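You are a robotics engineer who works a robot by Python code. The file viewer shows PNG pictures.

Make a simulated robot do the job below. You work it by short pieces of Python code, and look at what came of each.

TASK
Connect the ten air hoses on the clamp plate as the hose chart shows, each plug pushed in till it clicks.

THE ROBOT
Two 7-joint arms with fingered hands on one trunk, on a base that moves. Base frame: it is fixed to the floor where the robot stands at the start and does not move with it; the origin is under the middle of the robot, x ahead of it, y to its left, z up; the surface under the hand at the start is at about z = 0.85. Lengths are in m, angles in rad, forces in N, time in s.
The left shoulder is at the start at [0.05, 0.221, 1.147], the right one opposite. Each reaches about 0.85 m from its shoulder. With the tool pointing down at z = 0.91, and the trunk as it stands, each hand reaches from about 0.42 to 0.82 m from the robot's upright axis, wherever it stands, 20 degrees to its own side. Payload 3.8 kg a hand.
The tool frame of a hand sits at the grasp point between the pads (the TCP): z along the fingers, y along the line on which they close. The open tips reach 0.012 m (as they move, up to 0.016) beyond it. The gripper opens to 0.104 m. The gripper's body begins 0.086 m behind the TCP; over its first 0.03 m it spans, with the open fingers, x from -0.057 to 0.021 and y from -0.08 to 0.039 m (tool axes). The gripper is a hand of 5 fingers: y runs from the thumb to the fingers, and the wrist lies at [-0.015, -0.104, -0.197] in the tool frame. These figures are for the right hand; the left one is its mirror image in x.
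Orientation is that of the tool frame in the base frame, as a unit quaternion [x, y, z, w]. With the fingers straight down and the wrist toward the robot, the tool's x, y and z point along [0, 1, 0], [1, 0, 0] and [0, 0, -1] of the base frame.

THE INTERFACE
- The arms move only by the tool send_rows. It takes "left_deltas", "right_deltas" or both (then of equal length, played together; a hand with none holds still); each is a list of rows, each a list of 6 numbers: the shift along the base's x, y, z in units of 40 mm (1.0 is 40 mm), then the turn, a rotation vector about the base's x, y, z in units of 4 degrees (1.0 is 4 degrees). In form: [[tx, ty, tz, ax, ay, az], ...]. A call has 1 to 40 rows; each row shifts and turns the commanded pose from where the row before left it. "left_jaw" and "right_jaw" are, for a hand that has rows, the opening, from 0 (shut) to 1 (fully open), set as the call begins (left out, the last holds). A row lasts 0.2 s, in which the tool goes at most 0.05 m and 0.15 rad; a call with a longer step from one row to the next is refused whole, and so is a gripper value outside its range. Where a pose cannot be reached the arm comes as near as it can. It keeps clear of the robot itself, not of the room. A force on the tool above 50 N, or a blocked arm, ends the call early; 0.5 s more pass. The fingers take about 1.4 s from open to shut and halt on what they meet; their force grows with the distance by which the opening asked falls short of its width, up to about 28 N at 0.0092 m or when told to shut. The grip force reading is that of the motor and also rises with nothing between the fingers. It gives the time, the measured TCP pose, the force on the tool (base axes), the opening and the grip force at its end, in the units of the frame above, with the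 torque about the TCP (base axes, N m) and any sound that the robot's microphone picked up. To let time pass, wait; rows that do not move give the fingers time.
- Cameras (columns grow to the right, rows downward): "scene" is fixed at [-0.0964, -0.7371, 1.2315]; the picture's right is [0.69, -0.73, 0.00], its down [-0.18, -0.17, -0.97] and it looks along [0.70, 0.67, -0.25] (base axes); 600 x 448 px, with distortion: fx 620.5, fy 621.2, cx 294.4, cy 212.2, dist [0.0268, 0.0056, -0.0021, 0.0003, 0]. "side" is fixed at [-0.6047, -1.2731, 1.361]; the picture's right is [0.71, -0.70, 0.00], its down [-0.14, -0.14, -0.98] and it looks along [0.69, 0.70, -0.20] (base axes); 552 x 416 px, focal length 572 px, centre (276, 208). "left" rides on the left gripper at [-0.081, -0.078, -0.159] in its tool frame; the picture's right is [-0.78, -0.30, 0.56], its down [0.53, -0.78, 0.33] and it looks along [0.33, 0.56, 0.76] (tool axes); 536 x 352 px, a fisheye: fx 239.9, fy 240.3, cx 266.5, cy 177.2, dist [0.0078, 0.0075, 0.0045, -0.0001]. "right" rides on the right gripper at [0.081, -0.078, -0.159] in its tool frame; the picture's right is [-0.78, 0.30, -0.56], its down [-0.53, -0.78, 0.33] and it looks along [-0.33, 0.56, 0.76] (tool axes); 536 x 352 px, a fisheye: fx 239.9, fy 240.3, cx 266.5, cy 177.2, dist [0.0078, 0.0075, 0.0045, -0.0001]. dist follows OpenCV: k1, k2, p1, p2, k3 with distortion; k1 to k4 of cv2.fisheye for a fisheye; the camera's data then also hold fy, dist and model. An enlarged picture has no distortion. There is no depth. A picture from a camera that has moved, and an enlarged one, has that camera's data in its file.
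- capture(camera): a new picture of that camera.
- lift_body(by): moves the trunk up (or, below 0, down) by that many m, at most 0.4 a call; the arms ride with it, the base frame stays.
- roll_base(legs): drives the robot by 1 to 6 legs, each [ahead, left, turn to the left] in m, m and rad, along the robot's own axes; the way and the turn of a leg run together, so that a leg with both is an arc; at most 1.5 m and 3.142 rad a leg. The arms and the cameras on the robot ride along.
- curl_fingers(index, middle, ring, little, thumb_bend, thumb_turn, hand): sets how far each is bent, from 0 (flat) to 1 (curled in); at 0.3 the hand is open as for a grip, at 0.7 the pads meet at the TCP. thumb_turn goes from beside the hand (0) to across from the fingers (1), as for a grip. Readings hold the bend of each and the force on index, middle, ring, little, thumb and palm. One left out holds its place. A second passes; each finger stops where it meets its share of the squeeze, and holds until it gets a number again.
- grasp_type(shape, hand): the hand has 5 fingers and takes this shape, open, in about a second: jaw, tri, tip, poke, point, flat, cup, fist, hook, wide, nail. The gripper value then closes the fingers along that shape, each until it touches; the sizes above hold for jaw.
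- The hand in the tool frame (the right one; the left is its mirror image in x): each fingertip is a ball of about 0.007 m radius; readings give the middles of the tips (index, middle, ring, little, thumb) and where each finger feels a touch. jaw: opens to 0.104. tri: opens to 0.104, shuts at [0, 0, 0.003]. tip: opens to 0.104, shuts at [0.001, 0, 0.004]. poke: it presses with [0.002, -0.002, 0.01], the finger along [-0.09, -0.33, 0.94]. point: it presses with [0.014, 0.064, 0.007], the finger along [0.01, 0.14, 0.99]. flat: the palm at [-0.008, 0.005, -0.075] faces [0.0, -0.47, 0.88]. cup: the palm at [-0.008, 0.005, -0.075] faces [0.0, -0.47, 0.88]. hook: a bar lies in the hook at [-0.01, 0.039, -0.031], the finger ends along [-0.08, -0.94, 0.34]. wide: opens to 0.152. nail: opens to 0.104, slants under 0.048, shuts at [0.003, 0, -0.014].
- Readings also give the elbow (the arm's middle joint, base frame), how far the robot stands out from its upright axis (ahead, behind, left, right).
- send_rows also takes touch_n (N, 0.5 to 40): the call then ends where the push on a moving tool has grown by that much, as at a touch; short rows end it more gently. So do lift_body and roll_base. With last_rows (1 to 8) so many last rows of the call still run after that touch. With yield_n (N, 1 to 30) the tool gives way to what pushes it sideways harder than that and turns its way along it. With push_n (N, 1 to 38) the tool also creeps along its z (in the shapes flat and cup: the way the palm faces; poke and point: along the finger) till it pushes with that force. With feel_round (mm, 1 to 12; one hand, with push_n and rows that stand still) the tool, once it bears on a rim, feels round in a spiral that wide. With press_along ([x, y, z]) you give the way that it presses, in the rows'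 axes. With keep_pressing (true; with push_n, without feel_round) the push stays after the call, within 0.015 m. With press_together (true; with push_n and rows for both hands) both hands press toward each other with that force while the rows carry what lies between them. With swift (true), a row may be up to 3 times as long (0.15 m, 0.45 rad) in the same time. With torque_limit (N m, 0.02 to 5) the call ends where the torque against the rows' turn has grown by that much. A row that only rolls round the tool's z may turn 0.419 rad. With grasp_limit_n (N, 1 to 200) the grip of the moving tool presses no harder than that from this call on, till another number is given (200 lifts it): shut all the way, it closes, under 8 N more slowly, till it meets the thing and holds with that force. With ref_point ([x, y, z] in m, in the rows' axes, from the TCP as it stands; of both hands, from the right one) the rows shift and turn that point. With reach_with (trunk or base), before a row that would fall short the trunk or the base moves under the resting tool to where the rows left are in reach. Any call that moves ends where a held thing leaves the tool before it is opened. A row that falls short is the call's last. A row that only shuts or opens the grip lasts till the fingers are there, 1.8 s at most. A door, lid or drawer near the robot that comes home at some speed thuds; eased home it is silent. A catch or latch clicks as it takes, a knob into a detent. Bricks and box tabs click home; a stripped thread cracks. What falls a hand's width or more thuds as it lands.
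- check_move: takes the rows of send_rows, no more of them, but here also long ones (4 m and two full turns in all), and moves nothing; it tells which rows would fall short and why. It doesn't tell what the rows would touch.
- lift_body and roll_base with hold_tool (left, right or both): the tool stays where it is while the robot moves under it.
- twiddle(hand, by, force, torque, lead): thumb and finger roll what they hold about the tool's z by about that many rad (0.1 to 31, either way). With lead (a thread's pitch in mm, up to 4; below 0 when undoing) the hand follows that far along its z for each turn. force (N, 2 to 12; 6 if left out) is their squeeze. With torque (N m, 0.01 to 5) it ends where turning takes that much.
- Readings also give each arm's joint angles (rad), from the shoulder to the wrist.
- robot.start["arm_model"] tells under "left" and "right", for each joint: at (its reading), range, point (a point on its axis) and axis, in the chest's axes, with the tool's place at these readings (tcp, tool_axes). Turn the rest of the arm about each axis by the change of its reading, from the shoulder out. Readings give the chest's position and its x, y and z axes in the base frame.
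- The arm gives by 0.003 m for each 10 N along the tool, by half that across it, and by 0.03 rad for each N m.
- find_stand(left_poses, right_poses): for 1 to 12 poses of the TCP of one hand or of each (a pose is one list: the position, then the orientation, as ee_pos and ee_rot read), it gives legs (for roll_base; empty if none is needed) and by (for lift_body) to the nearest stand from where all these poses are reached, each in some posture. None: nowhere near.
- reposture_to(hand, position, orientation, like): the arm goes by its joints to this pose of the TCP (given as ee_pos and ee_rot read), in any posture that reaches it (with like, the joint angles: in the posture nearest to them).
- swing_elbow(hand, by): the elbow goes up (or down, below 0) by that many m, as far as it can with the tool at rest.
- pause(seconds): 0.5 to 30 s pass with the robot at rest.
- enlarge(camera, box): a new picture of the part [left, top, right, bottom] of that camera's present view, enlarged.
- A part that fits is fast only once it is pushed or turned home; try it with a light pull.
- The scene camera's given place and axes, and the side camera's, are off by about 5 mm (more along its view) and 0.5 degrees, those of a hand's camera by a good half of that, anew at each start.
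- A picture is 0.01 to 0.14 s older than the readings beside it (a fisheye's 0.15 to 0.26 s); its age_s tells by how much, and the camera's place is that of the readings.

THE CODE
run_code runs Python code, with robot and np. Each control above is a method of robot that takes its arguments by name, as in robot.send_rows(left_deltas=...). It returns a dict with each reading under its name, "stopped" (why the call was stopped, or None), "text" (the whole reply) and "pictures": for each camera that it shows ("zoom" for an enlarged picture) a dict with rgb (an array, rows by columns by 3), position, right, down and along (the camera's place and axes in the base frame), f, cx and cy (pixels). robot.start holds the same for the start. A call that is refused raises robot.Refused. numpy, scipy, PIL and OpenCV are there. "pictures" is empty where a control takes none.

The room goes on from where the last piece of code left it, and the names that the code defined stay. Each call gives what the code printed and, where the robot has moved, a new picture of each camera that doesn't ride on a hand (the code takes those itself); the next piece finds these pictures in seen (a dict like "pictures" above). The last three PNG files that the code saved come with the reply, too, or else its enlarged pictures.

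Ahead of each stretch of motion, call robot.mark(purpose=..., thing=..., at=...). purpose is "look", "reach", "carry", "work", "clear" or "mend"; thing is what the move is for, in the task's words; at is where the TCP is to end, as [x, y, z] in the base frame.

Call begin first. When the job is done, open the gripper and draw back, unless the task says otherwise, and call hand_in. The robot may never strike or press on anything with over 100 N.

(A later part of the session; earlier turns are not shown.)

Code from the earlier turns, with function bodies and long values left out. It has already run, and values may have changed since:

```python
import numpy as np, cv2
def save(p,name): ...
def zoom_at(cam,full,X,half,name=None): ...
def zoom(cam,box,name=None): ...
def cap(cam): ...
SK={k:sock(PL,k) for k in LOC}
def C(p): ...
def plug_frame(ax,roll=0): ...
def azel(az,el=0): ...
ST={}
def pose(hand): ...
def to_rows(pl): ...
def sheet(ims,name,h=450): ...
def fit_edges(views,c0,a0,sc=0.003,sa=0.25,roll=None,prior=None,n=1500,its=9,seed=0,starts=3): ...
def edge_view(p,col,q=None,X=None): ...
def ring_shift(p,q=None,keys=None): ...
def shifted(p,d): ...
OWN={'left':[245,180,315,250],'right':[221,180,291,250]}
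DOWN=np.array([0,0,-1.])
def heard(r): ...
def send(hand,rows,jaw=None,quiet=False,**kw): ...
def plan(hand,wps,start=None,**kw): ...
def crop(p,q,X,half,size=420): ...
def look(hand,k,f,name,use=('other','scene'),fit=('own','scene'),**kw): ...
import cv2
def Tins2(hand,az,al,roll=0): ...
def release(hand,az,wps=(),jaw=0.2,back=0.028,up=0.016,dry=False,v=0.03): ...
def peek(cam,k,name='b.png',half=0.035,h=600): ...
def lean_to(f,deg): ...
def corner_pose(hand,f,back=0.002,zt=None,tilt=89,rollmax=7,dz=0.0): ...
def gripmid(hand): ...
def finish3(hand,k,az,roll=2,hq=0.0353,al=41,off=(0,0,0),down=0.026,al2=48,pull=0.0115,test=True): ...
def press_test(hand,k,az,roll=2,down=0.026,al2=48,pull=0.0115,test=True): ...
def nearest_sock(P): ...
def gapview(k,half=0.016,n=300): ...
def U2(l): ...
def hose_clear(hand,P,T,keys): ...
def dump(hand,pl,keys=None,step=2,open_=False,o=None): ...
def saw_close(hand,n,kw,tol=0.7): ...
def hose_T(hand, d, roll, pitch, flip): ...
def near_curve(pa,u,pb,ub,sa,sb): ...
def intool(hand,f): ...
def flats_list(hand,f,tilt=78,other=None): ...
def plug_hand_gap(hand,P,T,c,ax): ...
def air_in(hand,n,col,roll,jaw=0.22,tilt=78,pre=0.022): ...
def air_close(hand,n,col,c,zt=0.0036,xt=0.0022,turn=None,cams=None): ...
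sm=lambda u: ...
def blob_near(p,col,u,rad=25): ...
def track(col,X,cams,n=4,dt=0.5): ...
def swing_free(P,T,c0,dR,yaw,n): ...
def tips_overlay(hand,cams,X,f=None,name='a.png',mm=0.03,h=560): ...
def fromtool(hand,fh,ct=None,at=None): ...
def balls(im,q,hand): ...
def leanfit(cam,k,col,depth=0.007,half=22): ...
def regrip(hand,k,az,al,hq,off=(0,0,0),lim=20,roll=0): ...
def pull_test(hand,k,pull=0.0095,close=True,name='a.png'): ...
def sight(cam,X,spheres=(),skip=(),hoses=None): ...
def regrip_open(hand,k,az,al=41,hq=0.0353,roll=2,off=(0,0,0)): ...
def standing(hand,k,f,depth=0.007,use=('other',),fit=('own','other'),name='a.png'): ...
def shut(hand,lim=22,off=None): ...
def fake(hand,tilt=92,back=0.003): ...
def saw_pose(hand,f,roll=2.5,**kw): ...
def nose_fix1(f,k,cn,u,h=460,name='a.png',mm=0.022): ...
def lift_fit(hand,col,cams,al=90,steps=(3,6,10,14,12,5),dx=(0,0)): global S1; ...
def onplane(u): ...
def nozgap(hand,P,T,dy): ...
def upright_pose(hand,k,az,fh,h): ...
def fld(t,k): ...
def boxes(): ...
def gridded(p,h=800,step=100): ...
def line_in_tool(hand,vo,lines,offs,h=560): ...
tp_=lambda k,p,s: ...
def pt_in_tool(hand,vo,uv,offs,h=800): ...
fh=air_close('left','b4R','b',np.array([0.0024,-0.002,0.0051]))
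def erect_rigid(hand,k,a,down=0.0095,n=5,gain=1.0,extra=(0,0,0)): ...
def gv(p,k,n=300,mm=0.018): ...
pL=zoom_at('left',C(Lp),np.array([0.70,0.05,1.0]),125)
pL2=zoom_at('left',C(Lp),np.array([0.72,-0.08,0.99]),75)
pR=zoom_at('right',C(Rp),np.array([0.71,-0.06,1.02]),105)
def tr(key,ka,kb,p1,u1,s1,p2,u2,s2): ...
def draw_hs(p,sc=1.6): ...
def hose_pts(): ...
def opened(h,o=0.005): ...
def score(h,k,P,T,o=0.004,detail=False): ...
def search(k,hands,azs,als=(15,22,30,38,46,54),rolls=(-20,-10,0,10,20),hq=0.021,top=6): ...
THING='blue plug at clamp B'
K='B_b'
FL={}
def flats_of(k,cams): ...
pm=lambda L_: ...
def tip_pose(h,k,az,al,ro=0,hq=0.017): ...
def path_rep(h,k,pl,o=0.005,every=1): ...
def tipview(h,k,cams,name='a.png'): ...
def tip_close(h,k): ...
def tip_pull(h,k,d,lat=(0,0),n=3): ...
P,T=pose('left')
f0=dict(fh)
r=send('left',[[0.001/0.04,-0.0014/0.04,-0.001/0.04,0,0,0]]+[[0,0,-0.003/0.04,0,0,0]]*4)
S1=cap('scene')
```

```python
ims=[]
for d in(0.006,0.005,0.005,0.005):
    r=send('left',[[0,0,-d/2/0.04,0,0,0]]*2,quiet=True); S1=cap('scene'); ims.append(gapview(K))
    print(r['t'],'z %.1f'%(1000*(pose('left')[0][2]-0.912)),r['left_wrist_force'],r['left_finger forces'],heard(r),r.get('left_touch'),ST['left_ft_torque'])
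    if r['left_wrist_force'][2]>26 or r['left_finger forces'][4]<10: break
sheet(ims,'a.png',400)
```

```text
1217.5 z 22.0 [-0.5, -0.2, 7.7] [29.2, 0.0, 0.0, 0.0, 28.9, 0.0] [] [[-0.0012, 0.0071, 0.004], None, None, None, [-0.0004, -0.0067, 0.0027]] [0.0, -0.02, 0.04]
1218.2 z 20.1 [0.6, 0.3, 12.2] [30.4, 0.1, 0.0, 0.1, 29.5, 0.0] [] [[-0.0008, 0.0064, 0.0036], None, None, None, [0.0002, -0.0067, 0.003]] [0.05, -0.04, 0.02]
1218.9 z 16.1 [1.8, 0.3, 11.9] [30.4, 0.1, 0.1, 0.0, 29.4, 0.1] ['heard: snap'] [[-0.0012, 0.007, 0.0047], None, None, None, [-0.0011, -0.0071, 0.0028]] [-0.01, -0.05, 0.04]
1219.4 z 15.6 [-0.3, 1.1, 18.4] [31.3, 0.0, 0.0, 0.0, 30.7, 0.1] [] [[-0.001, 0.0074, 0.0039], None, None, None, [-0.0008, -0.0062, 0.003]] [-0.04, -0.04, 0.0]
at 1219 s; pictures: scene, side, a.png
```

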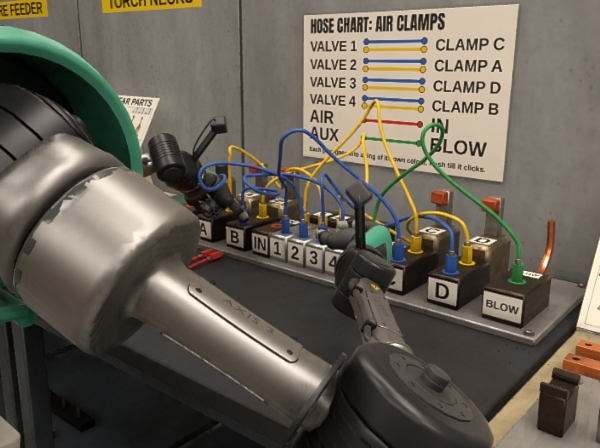

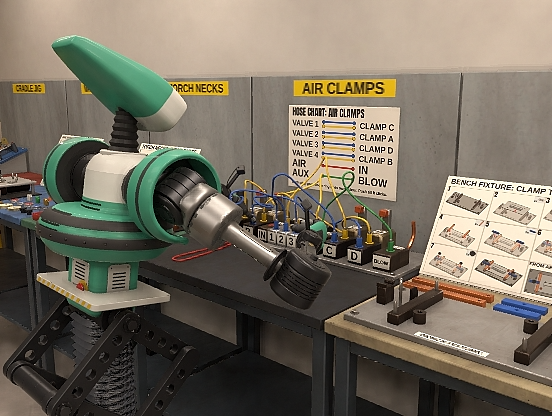

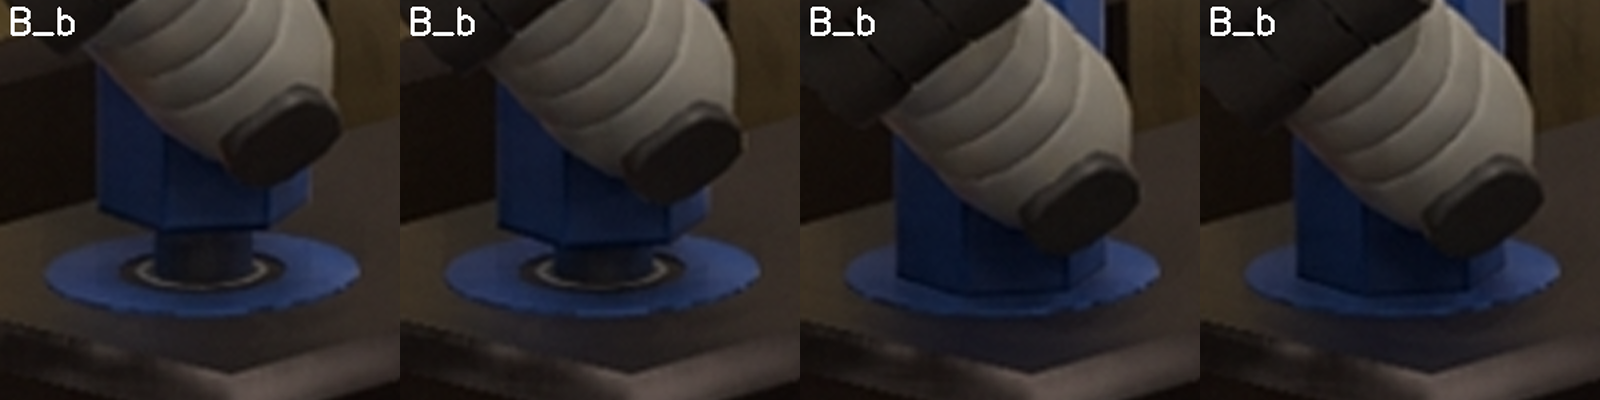

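```python
ims=[]; z0=pose('left')[0][2]
for d in(0.015,0.003,0.003,0.003,0.003):
    r=send('left',[[0,0,d/2/0.04,0,0,0]]*2 if d>0.005 else [[0,0,d/0.04,0,0,0]],quiet=True); S1=cap('scene'); ims.append(gapview(K)); dz=1000*(pose('left')[0][2]-z0)
    print(r['t'],'dz %.1f'%dz,r['left_wrist_force'],r['left_finger forces'],heard(r),r.get('left_touch'),ST['left_ft_torque'])
    if r['left_wrist_force'][2]<-12 or dz>4.0: break
sheet(ims,'a.png',380)
```

```text
1220.3 dz 2.5 [-0.2, 0.4, 0.8] [29.2, 0.0, 0.0, 0.1, 29.0, 0.2] [] [[-0.0007, 0.007, 0.0038], None, None, None, [-0.0003, -0.0071, 0.0027]] [-0.07, -0.05, 0.01]
1220.8 dz 2.9 [-0.9, -1.2, -4.1] [28.2, 0.0, 0.0, 0.1, 29.0, 0.1] [] [[-0.0006, 0.0074, 0.0037], None, None, None, [0.0003, -0.0072, 0.0026]] [-0.08, 0.0, 0.05]
1221.3 dz 3.6 [-0.5, -0.8, -9.1] [26.9, 0.1, 0.0, 0.0, 27.9, 0.0] [] [[-0.0004, 0.007, 0.0035], None, None, None, [0.0008, -0.0071, 0.0032]] [-0.12, 0.0, 0.0]
1221.9 dz 12.8 [-1.4, -1.0, -3.4] [27.4, 0.1, 0.0, 0.0, 28.3, 0.0] [] [[0.0001, 0.0067, 0.0034], None, None, None, [0.0011, -0.0076, 0.0024]] [-0.09, 0.05, 0.02]
at 1222 s; pictures: scene, side, a.png
```

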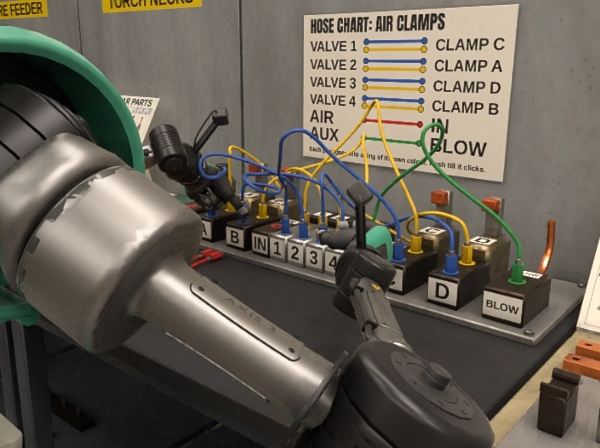

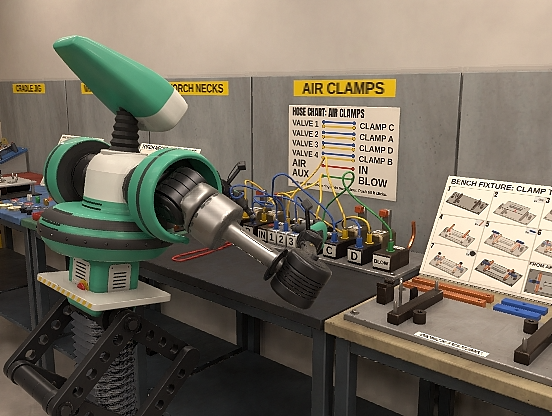

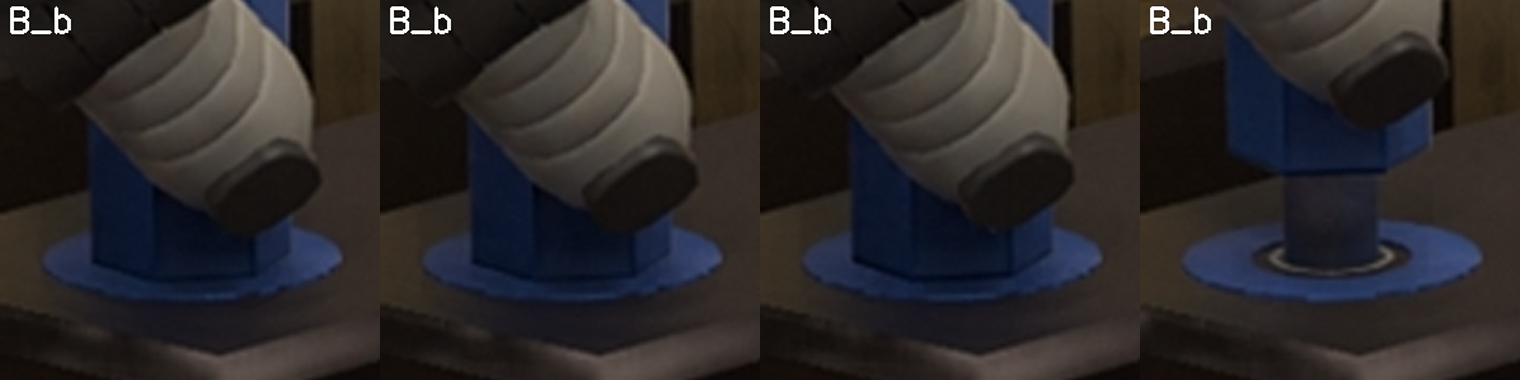

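```python
ims=[]; robot.mark(purpose='mend',thing=THING,at=list(map(float,SK[K]+[0,0,0.016])))
for d in(0.007,0.005,0.005,0.005,0.005,0.004):
    r=send('left',[[0,0,-d/2/0.04,0,0,0]]*2,quiet=True); S1=cap('scene'); ims.append(gapview(K))
    print(r['t'],'z %.1f'%(1000*(pose('left')[0][2]-0.912)),r['left_wrist_force'],heard(r),ST['left_ft_torque'])
    if r['left_wrist_force'][2]>15.5 or r['left_finger forces'][4]<10: break
sheet(ims,'a.png',300)
```

```text
1222.8 z 23.7 [0.5, -0.6, 6.4] [] [0.01, -0.08, 0.0]
1223.5 z 21.5 [-0.8, -1.0, 8.4] [] [-0.02, -0.05, 0.02]
1224.2 z 21.1 [-0.4, -1.0, 13.2] [] [0.0, -0.05, -0.01]
1224.8 z 15.3 [-0.7, -1.0, 13.9] [] [-0.02, -0.05, 0.0]
1225.4 z 14.8 [-0.6, -0.5, 19.9] [] [0.05, -0.07, -0.05]
at 1225 s; pictures: scene, side, a.png
```

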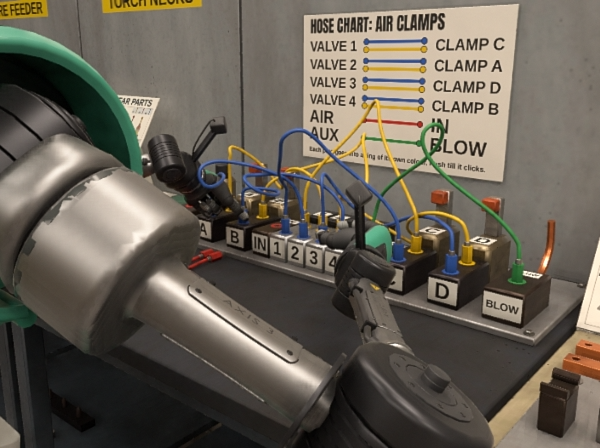

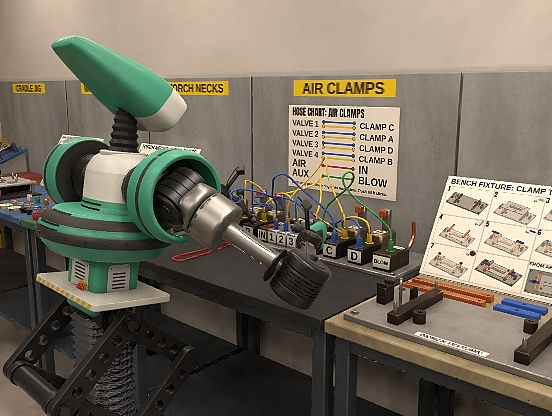

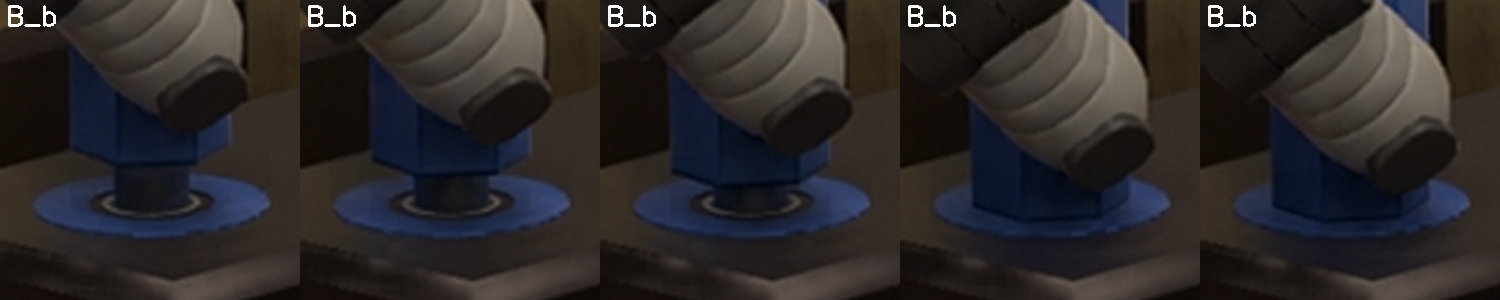

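```python
ims=[]; z0=pose('left')[0][2]; robot.mark(purpose='work',thing=THING,at=list(map(float,SK[K]+[0,0,0.018])))
for d in(0.016,0.003,0.002,0.001):
    r=send('left',[[0,0,d/2/0.04,0,0,0]]*2 if d>0.005 else [[0,0,d/0.04,0,0,0]],quiet=True); S1=cap('scene'); ims.append(gapview(K)); dz=1000*(pose('left')[0][2]-z0)
    print(r['t'],'dz %.1f'%dz,r['left_wrist_force'],heard(r),ST['left_ft_torque'])
    if r['left_wrist_force'][2]<-6.5 or dz>5.0: break
sheet(ims,'a.png',380)
```

```text
1226.3 dz 2.5 [1.2, 1.1, 1.9] [] [-0.04, -0.03, 0.0]
1226.7 dz 2.7 [-0.2, -0.6, -0.7] [] [-0.04, -0.06, 0.05]
1227.1 dz 3.4 [-0.4, -0.4, -3.5] [] [-0.06, -0.02, 0.04]
1227.4 dz 3.7 [-1.9, 0.7, -6.9] [] [-0.06, 0.01, 0.06]
at 1227 s; pictures: scene, side, a.png
```

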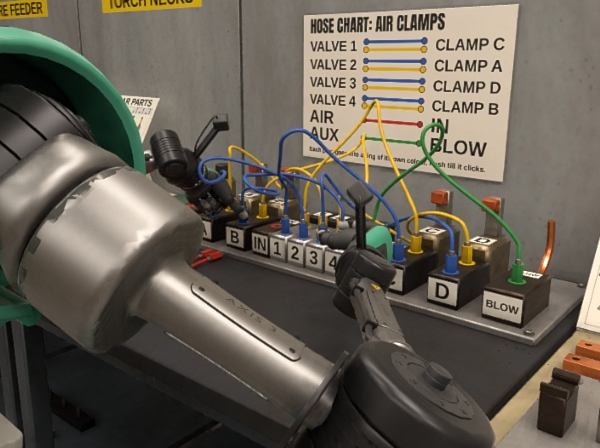

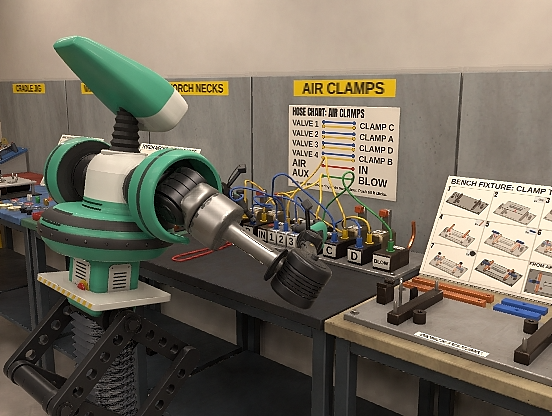

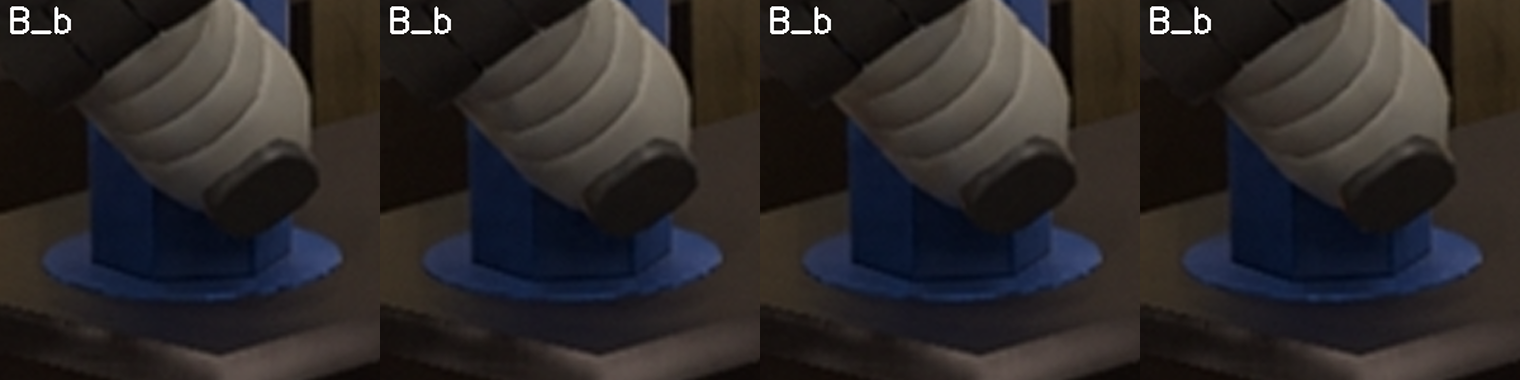

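```python
ims=[]; z1=pose('left')[0][2]
for i in range(4):
    r=send('left',[[0,0,0.0007/0.04,0,0,0],[0]*6,[0]*6],quiet=True); S1=cap('scene'); ims.append(gapview(K)); dz=1000*(pose('left')[0][2]-z1)
    print(r['t'],'dz %.1f'%dz,r['left_wrist_force'],r.get('left_mean force'),heard(r),ST['left_ft_torque'])
    if r['left_mean force'][2]<-9.0 or dz>2.0: break
sheet(ims,'a.png',380)
```

```text
1228.1 dz 0.9 [-2.1, 0.1, -10.0] [-2.09, 0.02, -8.57] [] [-0.15, 0.04, 0.05]
1228.8 dz 1.1 [-3.0, 1.3, -9.9] [-2.69, 0.12, -9.73] [] [-0.11, 0.02, -0.01]
at 1229 s; pictures: scene, side, a.png
```

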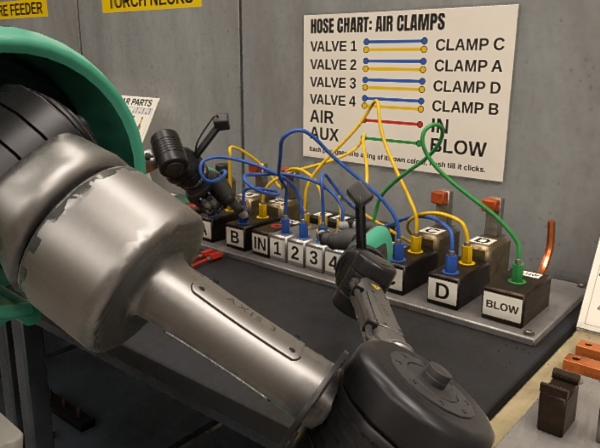

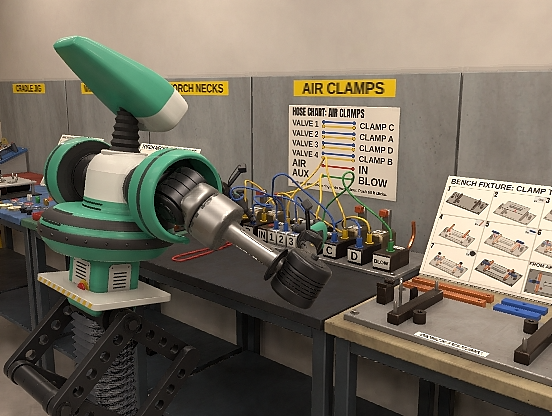

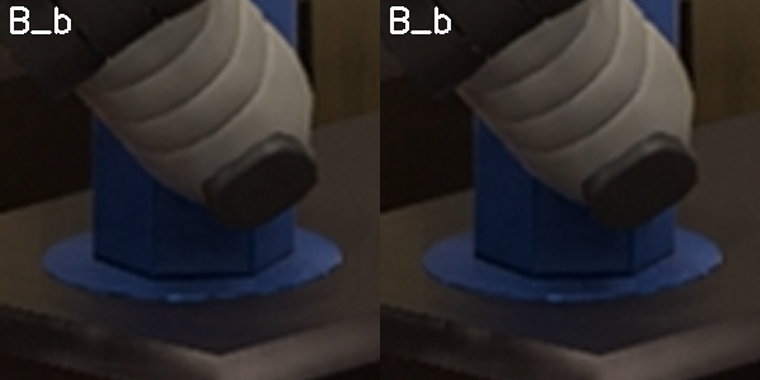

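```python
robot.mark(purpose='work',thing=THING,at=list(map(float,SK[K]+[0,0,0.016])))
r=send('left',[[0,0,-0.0045/0.04,0,0,0]]*4); print(heard(r))
S1=cap('scene'); D1=cap('side'); Lp=cap('left'); Rp=cap('right')
order=['A_b','A_y','B_b','B_y','1_b','1_y','2_b','2_y','3_b','3_y','4_b','4_y','AUX_g','C_b','C_y','D_b','D_y','BLOW_g']
def seatview(cn,k,n=300,mm=0.014):
    fu=C({'scene':S1,'side':D1,'left':Lp,'right':Rp}[cn]); c=SK[k]+[0,0,0.003]
    try: p=zoom_at(cn,fu,c,{'scene':37,'side':34}.get(cn,29)); q=C(p); im,M=crop(p,q,c,q['f']*mm/np.linalg.norm(c-q['position'])); im=cv2.resize(im,(n,n),interpolation=cv2.INTER_CUBIC)
    except Exception as e: im=np.zeros((n,n,3),np.uint8)
    im=np.clip(255*(im/255.)**0.7,0,255).astype(np.uint8); cv2.putText(im,k,(5,25),0,0.9,(255,255,255),2); return im
def seats(cn,ks,name): save(np.vstack([np.hstack([seatview(cn,k) for k in ks[i:i+6]]) for i in range(0,len(ks),6)]),name)
seats('scene',order,'a.png'); seats('left',order,'b.png'); seats('right',order,'c.png')
```

```text
t=1229.9 ee_pos=[0.6797, 0.1342, 0.9277] wrist_force=[-1.7, 0.9, 13.3] finger forces=[30.1, 0.0, 0.0, 0.0, 30.2, 0.0] tips [[-0.9, 11.0, 3.9], [8.7, -2.3, -57.9], [-0.1, -11.1, 1.6]] ['stops so far: 1, the hardest at 55 N']
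[]
at 1230 s; pictures: scene, side, a.png, b.png, c.png
```

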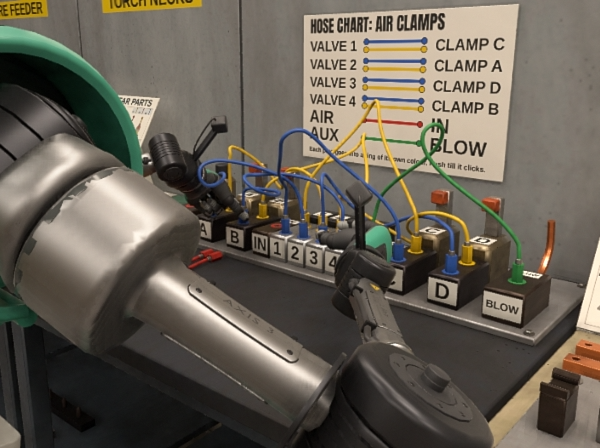

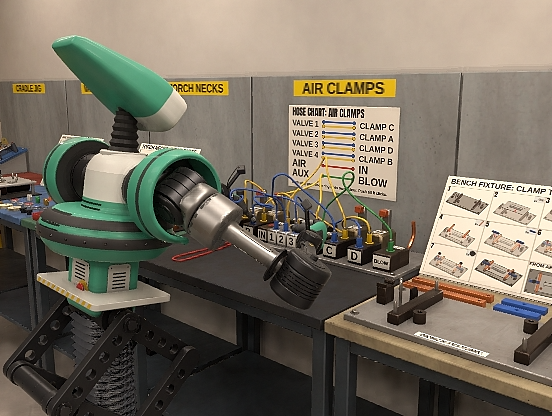

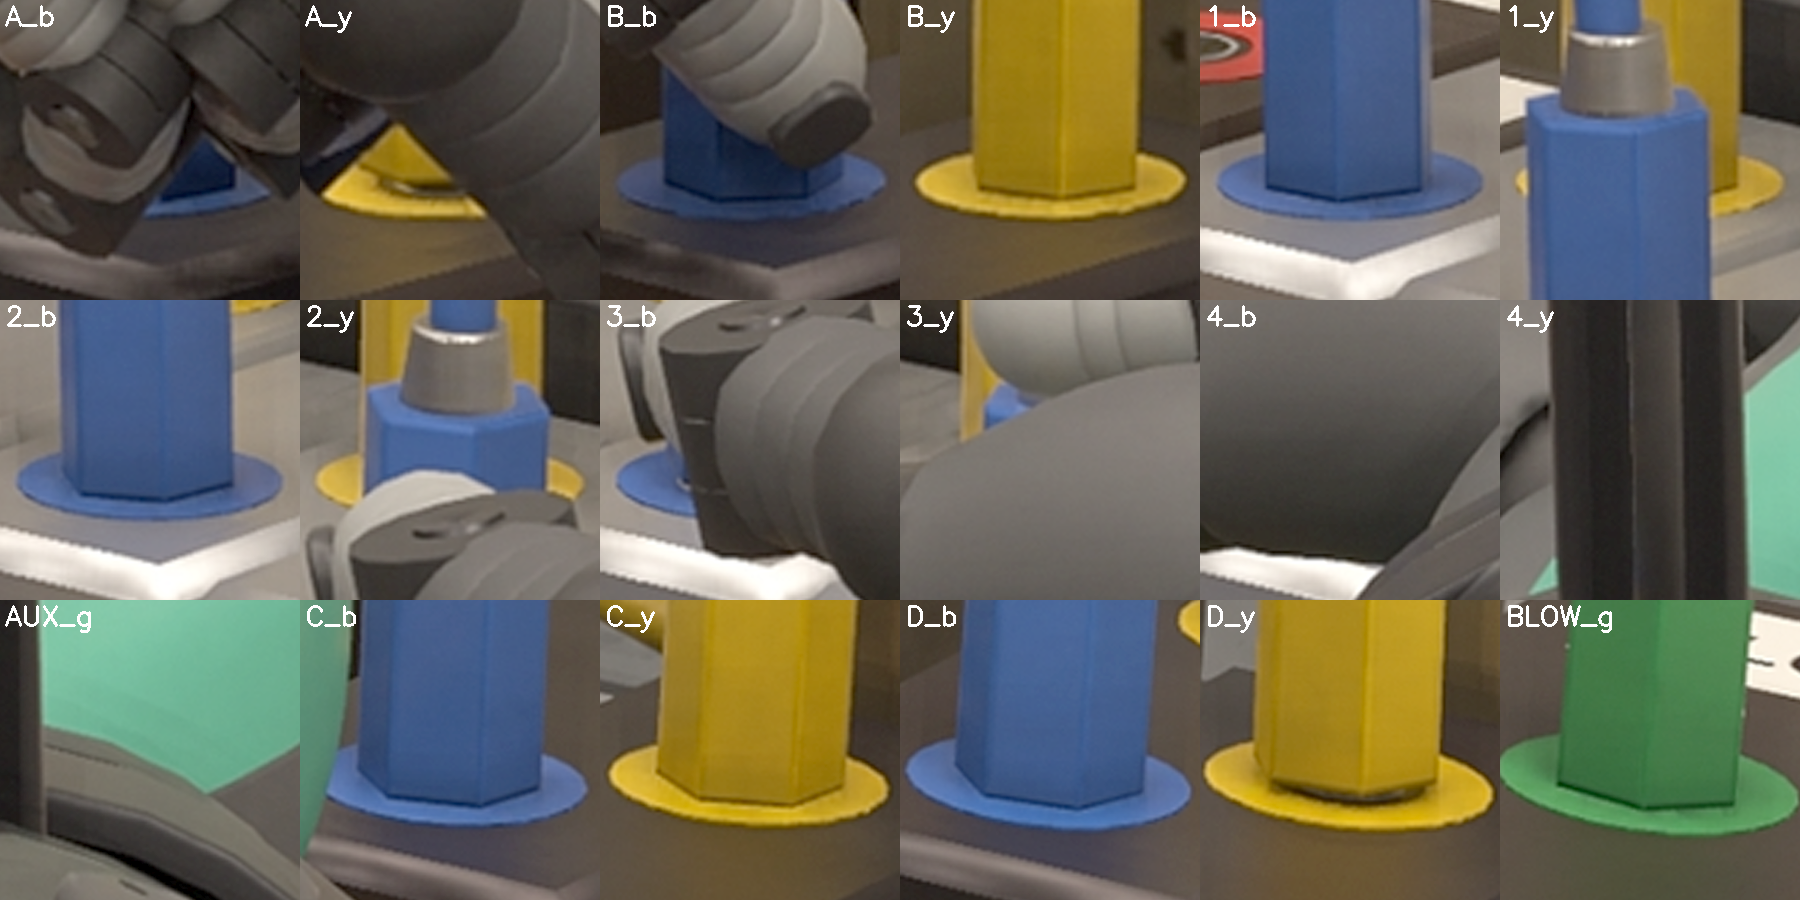

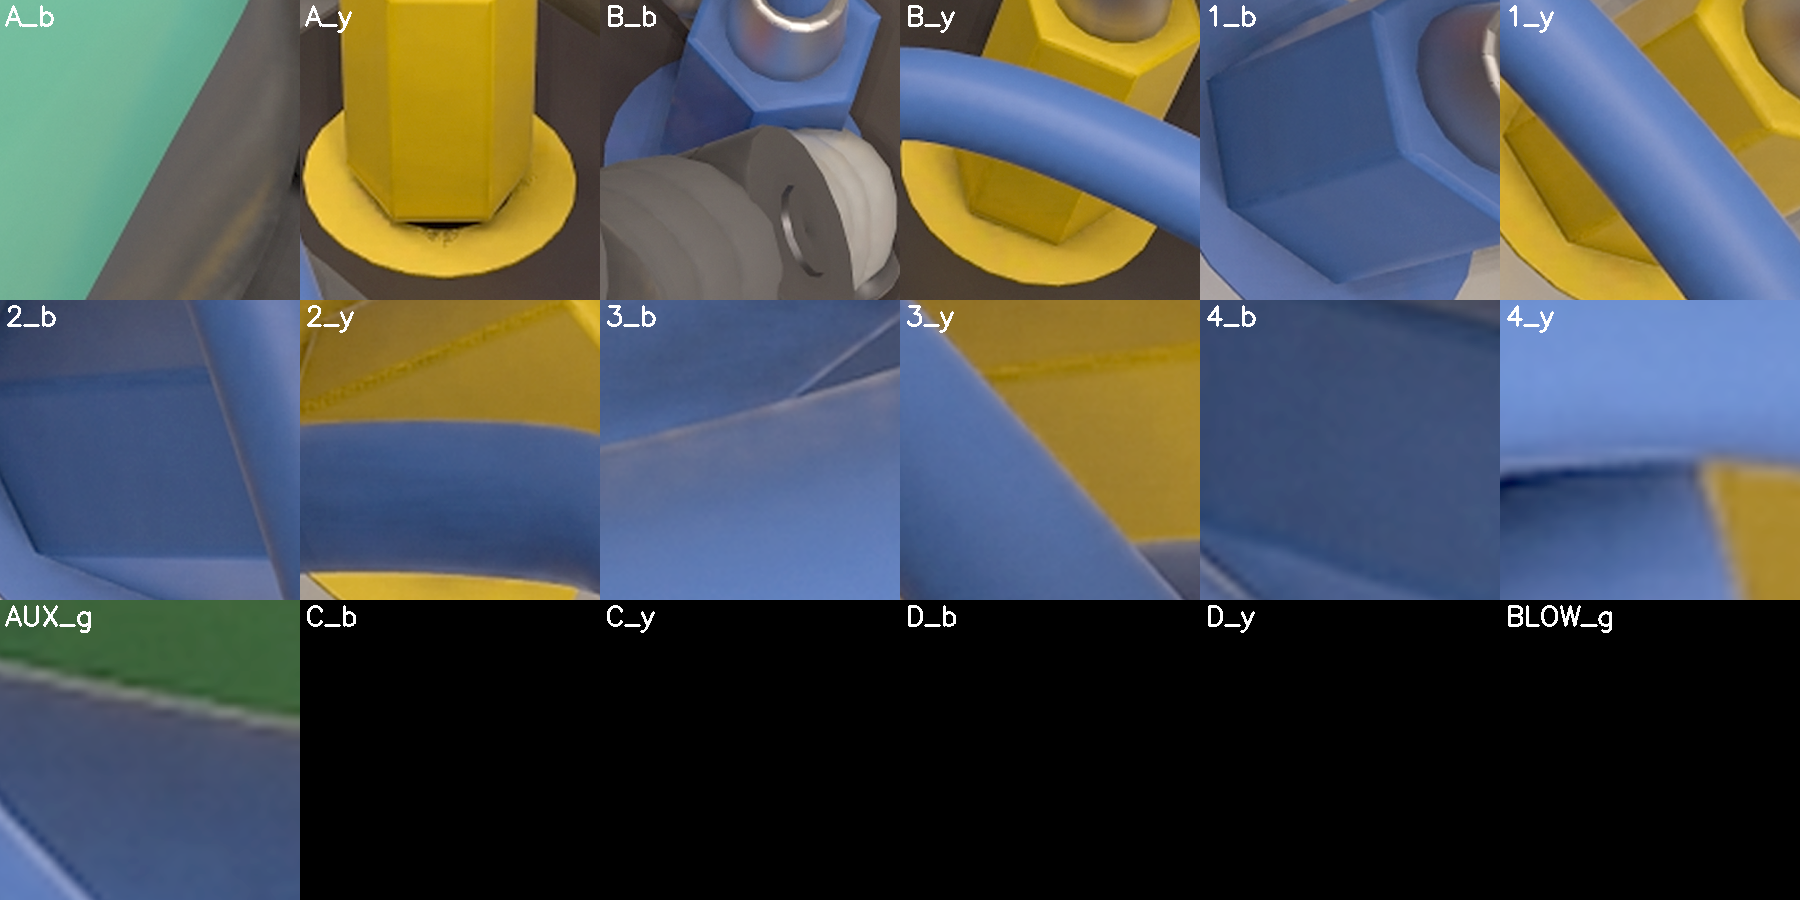

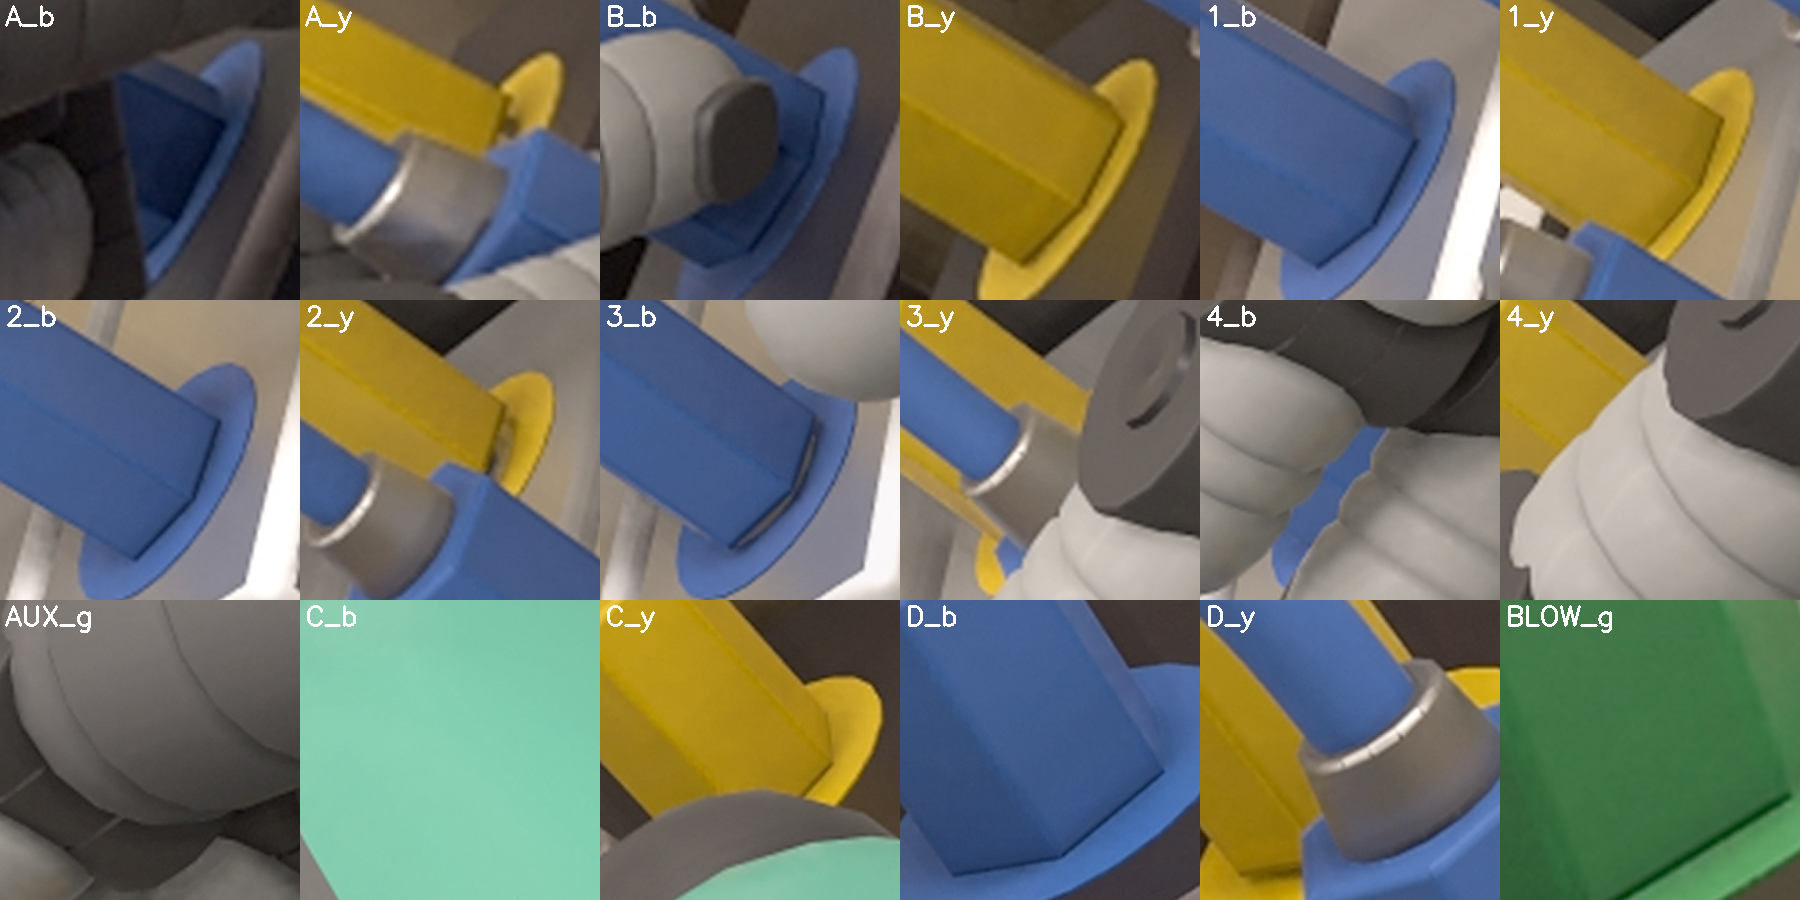

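```python
ims=[]
for k,cm_ in(('A_y',('left','right')),('2_y',('right','left')),('3_b',('right','left')),('4_b',('left','right')),('D_y',('scene','right'))):
    try: ims.append(np.vstack(flats_of(k,cm_)))
    except Exception as e: print(k,e)
save(np.hstack(ims),'a.png')
# stored close views for a second opinion
for k in('2_y','3_b','4_b'):
    c=SK[k]+[0,0,0.0145]; V=[]
    for p in(pL,pL2,pR):
        d2,n=ring_shift(p); V.append(edge_view(p,k[-1],shifted(p,d2*(n>40)),c))
    f_=fit_edges(V,c,DOWN,sc=0.001,sa=0.03,its=12,starts=4,n=1200); u=plug_frame(f_['ax'],f_['roll'])[1]; print(k,'stored: corner %.0f'%(np.degrees(np.arctan2(u[1],u[0]))%60),np.round(1000*(f_['c']-SK[k]),1),[a[0] for a in f_['alts']])
```

```text
A_y corner az 18 centre [-0.4  0.1 15.2] [59.9, 59.5, 58.1, 4.0]
2_y corner az 57 centre [ 0.5  0.5 14.7] [46.4, 45.9, 45.5, 3.3]
3_b corner az 49 centre [ 0.1 -0.8 14.5] [-45.2, -45.4, -45.7, -46.3]
4_b corner az 31 centre [-0.4  1.4 16.5] [-55.0, -55.2, -55.2, -69.8]
D_y corner az 40 centre [ 0.4  1.1 14.3] [27.8, 27.7, 27.4, 26.5]
2_y stored: corner 44 [ 0.3 -0.5 13. ] [81.4, 81.4, 80.6, 80.4]
3_b stored: corner 48 [-1.  -0.7 14.8] [95.1, 94.7, 94.2, 94.0]
4_b stored: corner 27 [-1.8  1.2 14.8] [76.5, 75.9, 75.4, 54.3]
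at 1230 s; pictures: a.png
```

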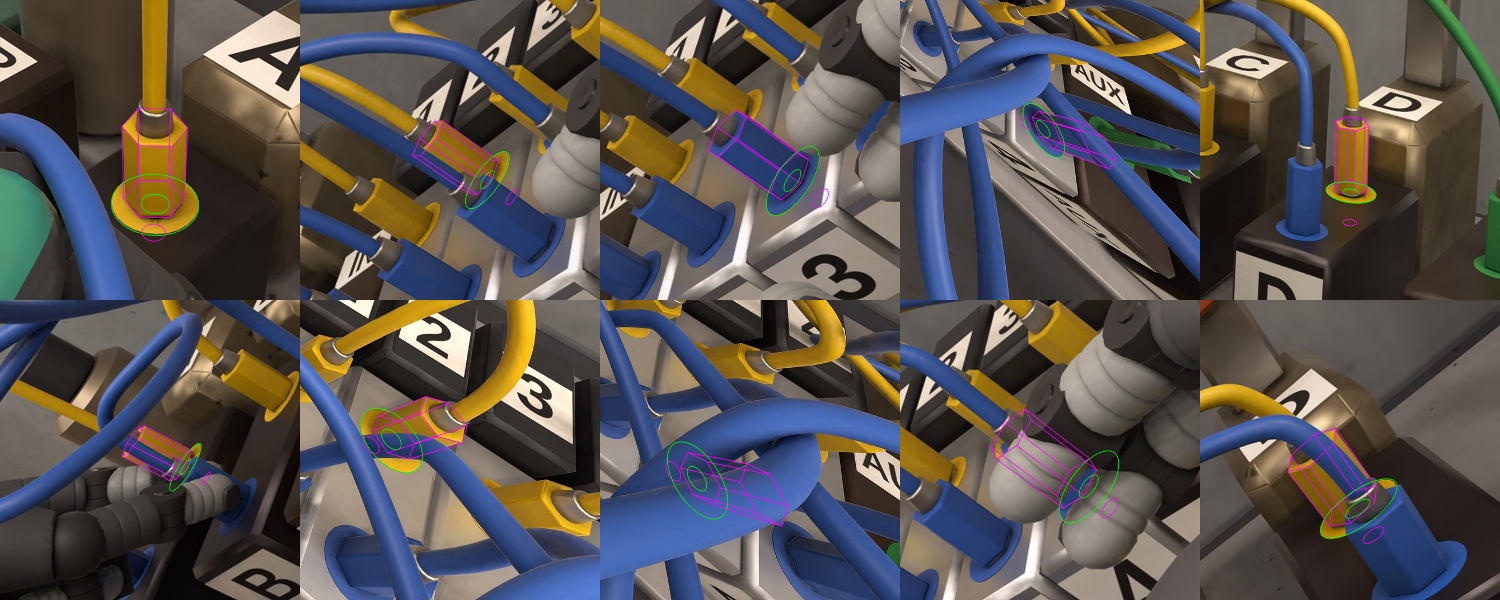

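```python
FL.update({'2_y':50,'3_b':48,'4_b':28})
search('A_y',['left'],pm([-42,-102]),hq=0.02,rolls=(-10,0,10),top=3)
search('2_y',['left'],pm([-70,-10]),als=(8,15,22,30),hq=0.021,top=3)
search('2_y',['right'],pm([50,110]),als=(8,15,22,30),hq=0.021,top=3)
print('collar'); search('2_y',['left','right'],range(-120,121,12),als=(8,15,22,30),hq=0.033,top=6)
search('3_b',['left','right'],pm([-12,48]),als=(30,38,46,54,60),hq=0.02,rolls=(-10,0,10),top=5)
search('4_b',['left','right'],pm([28,-32]),als=(30,38,46,54,60),hq=0.02,rolls=(-10,0,10),top=5)
search('D_y',['right'],pm([40,100]),hq=0.02,rolls=(-10,0,10),top=4)
```

```text
A_y left az -50 al 22 roll 0 cost 0.0 1.3 {} margin 0.81
A_y left az -50 al 38 roll 0 cost 0.0 2.2 {} margin 1.05
A_y left az -50 al 54 roll 0 cost 0.0 2.0 {} margin 1.12
2_y left az -62 al 8 roll 20 cost 3.8 7.5 {'2Ab': (0.4, 9), '4Bb': (0.5, 18), '1Cb': (0.9, 34), '2Ay': (1.5, 7)} margin 0.63
2_y left az -78 al 8 roll -10 cost 11.1 1.2 {'1Cy': (10.0, 17), '2Ay': (0.9, 16)} margin 0.43
2_y left az -18 al 22 roll 10 cost 22.0 1.3 {'2Ab': (15.2, 18), '4Bb': (0.7, 23), '1Cb': (4.8, 31), '1Cy': (0.3, 1), '2Ay': (0.2, 2), '3Db': (0.6, 14)} margin 0.31
2_y right az 58 al 22 roll 20 cost 15.2 3.1 {'2Ab': (11.3, 15), '4Bb': (0.8, 23), '1Cb': (1.1, 37), '3Db': (1.2, 16), '3Dy': (0.4, 1)} margin 0.29
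collar
2_y left az -48 al 15 roll 10 cost 1.7 13.5 {'4Bb': (0.5, 13), '1Cb': (0.1, 4), '1Cy': (0.6, 6), '2Ay': (0.3, 3), '3Db': (0.0, 1)} margin 0.54
2_y right az 48 al 22 roll 10 cost 2.8 12.1 {'2Ab': (0.0, 0), '4Bb': (0.6, 15), '1Cb': (0.3, 9), '3Db': (0.8, 20), '3Dy': (0.8, 4)} margin 0.13
2_y left az -24 al 22 roll 0 cost 2.9 7.8 {'2Ab': (0.6, 4), '4Bb': (0.4, 13), '1Cb': (0.3, 11), '1Cy': (1.0, 12), '2Ay': (0.3, 5), '3Db': (0.3, 7)} margin 0.4
2_y left az -48 al 30 roll 10 cost 4.4 5.6 {'2Ab': (0.7, 20), '4Bb': (0.6, 20), '1Cb': (0.6, 18), '1Cy': (1.7, 10), '2Ay': (0.7, 9)} margin 0.68
2_y right az 72 al 22 roll 20 cost 7.3 8.2 {'4Bb': (0.4, 10), '1Cb': (1.1, 40), '3Db': (0.9, 22), '3Dy': (4.5, 6)} margin 0.41
2_y left az -72 al 22 roll 0 cost 15.5 4.4 {'1Cy': (15.2, 11), '2Ay': (0.3, 6)} margin 0.74
3_b left az -20 al 30 roll 10 cost 0.2 3.1 {} margin 0.25
3_b right az -4 al 60 roll -10 cost 0.4 1.2 {'4Bb': (0.2, 6)} margin 0.03
3_b right az 48 al 30 roll 10 cost 2.0 2.9 {'4Bb': (1.6, 10), '1Cb': (0.2, 6)} margin 0.56
3_b right az 40 al 46 roll 10 cost 12.1 1.4 {'4Bb': (11.9, 8)} margin 0.51
4_b right az 20 al 46 roll 0 cost 0.0 9.6 {} margin 0.4
4_b right az 36 al 38 roll 0 cost 0.0 3.3 {} margin 0.51
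4_b right az 36 al 60 roll 0 cost 0.0 4.4 {'1Cb': (0.0, 1)} margin 0.64
4_b right az 20 al 60 roll 0 cost 0.1 10.3 {'1Cb': (0.1, 2)} margin 0.44
4_b right az 20 al 30 roll 10 cost 0.7 9.0 {'1Cb': (0.5, 17)} margin 0.24
D_y right az 100 al 15 roll 10 cost 0.6 1.3 {'g': (0.4, 11)} margin 0.04
D_y right az 92 al 30 roll 10 cost 0.8 1.1 {'g': (0.6, 9)} margin 0.15
D_y right az 32 al 15 roll -10 cost 1.0 4.5 {'g': (0.8, 27)} margin 0.54
D_y right az 32 al 30 roll -10 cost 1.0 7.4 {'g': (0.8, 21)} margin 0.75
at 1230 s; pictures: none, as the robot has not moved
```

```python
P,T=pose('left'); K2='A_y'; AZ2=-46; Pg,Tg=tip_pose('left',K2,AZ2,36,0,hq=0.019)
wps=[(np.array([0.63,0.175,0.95]),Tins2('left',-36,46)),(np.array([0.63,0.245,0.975]),Tins2('left',-44,42)),(np.array([0.69,0.268,0.975]),Tg),(Pg-0.022*Tg[:,2],Tg),(Pg,Tg,0.012)]
pl=release('left',-30,wps,dry=True,back=0.026,up=0.012); path_rep('left','B_b',(pl[0][:4],)+tuple(pl[1:])); path_rep('left',K2,pl)
```

```text
4 rows, ik err 0.0002 q [ 0.61  0.96 -0.42  1.97  0.44 -1.16  1.82] min|q6| 1.16
   [0.673 0.138 0.929] 7.6 {'2Ab': (0.3, 5)}
   [0.658 0.149 0.937] 15.5 {'2Ab': (0.1, 1)}
   [0.64  0.167 0.946] 22.2 {}
   [0.631 0.19  0.955] 19.6 {}
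13 rows, ik err 0.0002 q [ 0.98  0.75 -0.58  1.38  0.63 -1.04  1.3 ] min|q6| 1.04
   [0.673 0.138 0.929] 4.6 {'2Ab': (0.3, 5)}
   [0.658 0.149 0.937] 15.5 {'2Ab': (0.1, 1)}
   [0.64  0.167 0.946] 22.2 {}
   [0.631 0.19  0.955] 19.6 {}
   [0.63  0.217 0.965] 22.7 {}
   [0.637 0.239 0.972] 29.8 {}
   [0.655 0.254 0.975] 31.5 {}
   [0.68  0.261 0.973] 20.7 {}
   [0.701 0.255 0.965] 13.6 {}
   [0.716 0.242 0.953] 10.3 {}
   [0.725 0.233 0.943] 9.1 {}
   [0.728 0.229 0.936] 4.4 {}
   [0.73  0.228 0.934] 2.0 {}
at 1230 s; pictures: none, as the robot has not moved
```

```python
for az in(-50,-46,-40,-34):
    print(az,[score('left',K2,*tip_pose('left',K2,az,al,ro,hq=0.02),o=0.005,detail=True)[0] for al,ro in((30,0),(36,0),(44,0),(36,-8),(36,8))])
r=release('left',-30,[],jaw=0.23,back=0.028,up=0.012)
THING='yellow plug at clamp A'; K='A_y'; AZ=-44; Pg,Tg=tip_pose('left',K,AZ,40,0,hq=0.0205)
wps=[(np.array([0.63,0.178,0.952]),Tins2('left',-36,46)),(np.array([0.63,0.245,0.975]),Tins2('left',-44,42)),(np.array([0.688,0.268,0.975]),Tg),(Pg-0.022*Tg[:,2],Tg),(Pg,Tg,0.012)]
pl=plan('left',wps,v=0.028); print([score('left',K,p_,t_,o=0.005,detail=True)[0] for p_,t_ in pl[0]])
robot.mark(purpose='reach',thing=THING,at=list(map(float,Pg)))
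r=send('left',to_rows(pl)); print(r['stopped'],r.get('left_touch'))
S1=cap('scene'); cap('right'); cap('left'); tipview('left',K,('scene','right'))
```

```text
-50 [np.float64(1.1), np.float64(1.5), np.float64(1.9), np.float64(-2.0), np.float64(3.4)]
-46 [np.float64(2.2), np.float64(2.6), np.float64(3.0), np.float64(-0.8), np.float64(3.8)]
-40 [np.float64(3.9), np.float64(4.5), np.float64(4.1), np.float64(1.7), np.float64(5.0)]
-34 [np.float64(6.0), np.float64(6.6), np.float64(4.8), np.float64(4.5), np.float64(7.3)]
t=1231.2 ee_pos=[0.6558, 0.1477, 0.9384] wrist_force=[0.6, -0.1, -0.7] finger forces=[0.0, 0.1, 0.0, 0.0, 0.0, 0.1] tips [[-0.2, 18.9, 3.8], [8.1, -4.6, -46.6], [0.3, -21.4, 2.8]] ['stops so far: 1, the hardest at 55 N']
[np.float64(20.5), np.float64(22.2), np.float64(19.7), np.float64(22.8), np.float64(30.0), np.float64(32.2), np.float64(21.1), np.float64(13.4), np.float64(9.4), np.float64(7.9), np.float64(6.1), np.float64(3.7)]
t=1234.2 ee_pos=[0.7308, 0.2274, 0.9353] wrist_force=[-0.8, 0.6, 1.1] finger forces=[0.0, 0.1, 0.0, 0.1, 0.0, 0.0] tips [[-0.2, 18.9, 3.8], [8.1, -4.6, -46.6], [-0.5, -19.8, 3.2]] ['stops so far: 1, the hardest at 55 N']
None None
plug - pinch middle (tool mm): own camera [ 2.1  2.  -1.5] map [ 1.5 -0.5 -1. ] height 20.8
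at 1234 s; pictures: scene, side, a.png
```

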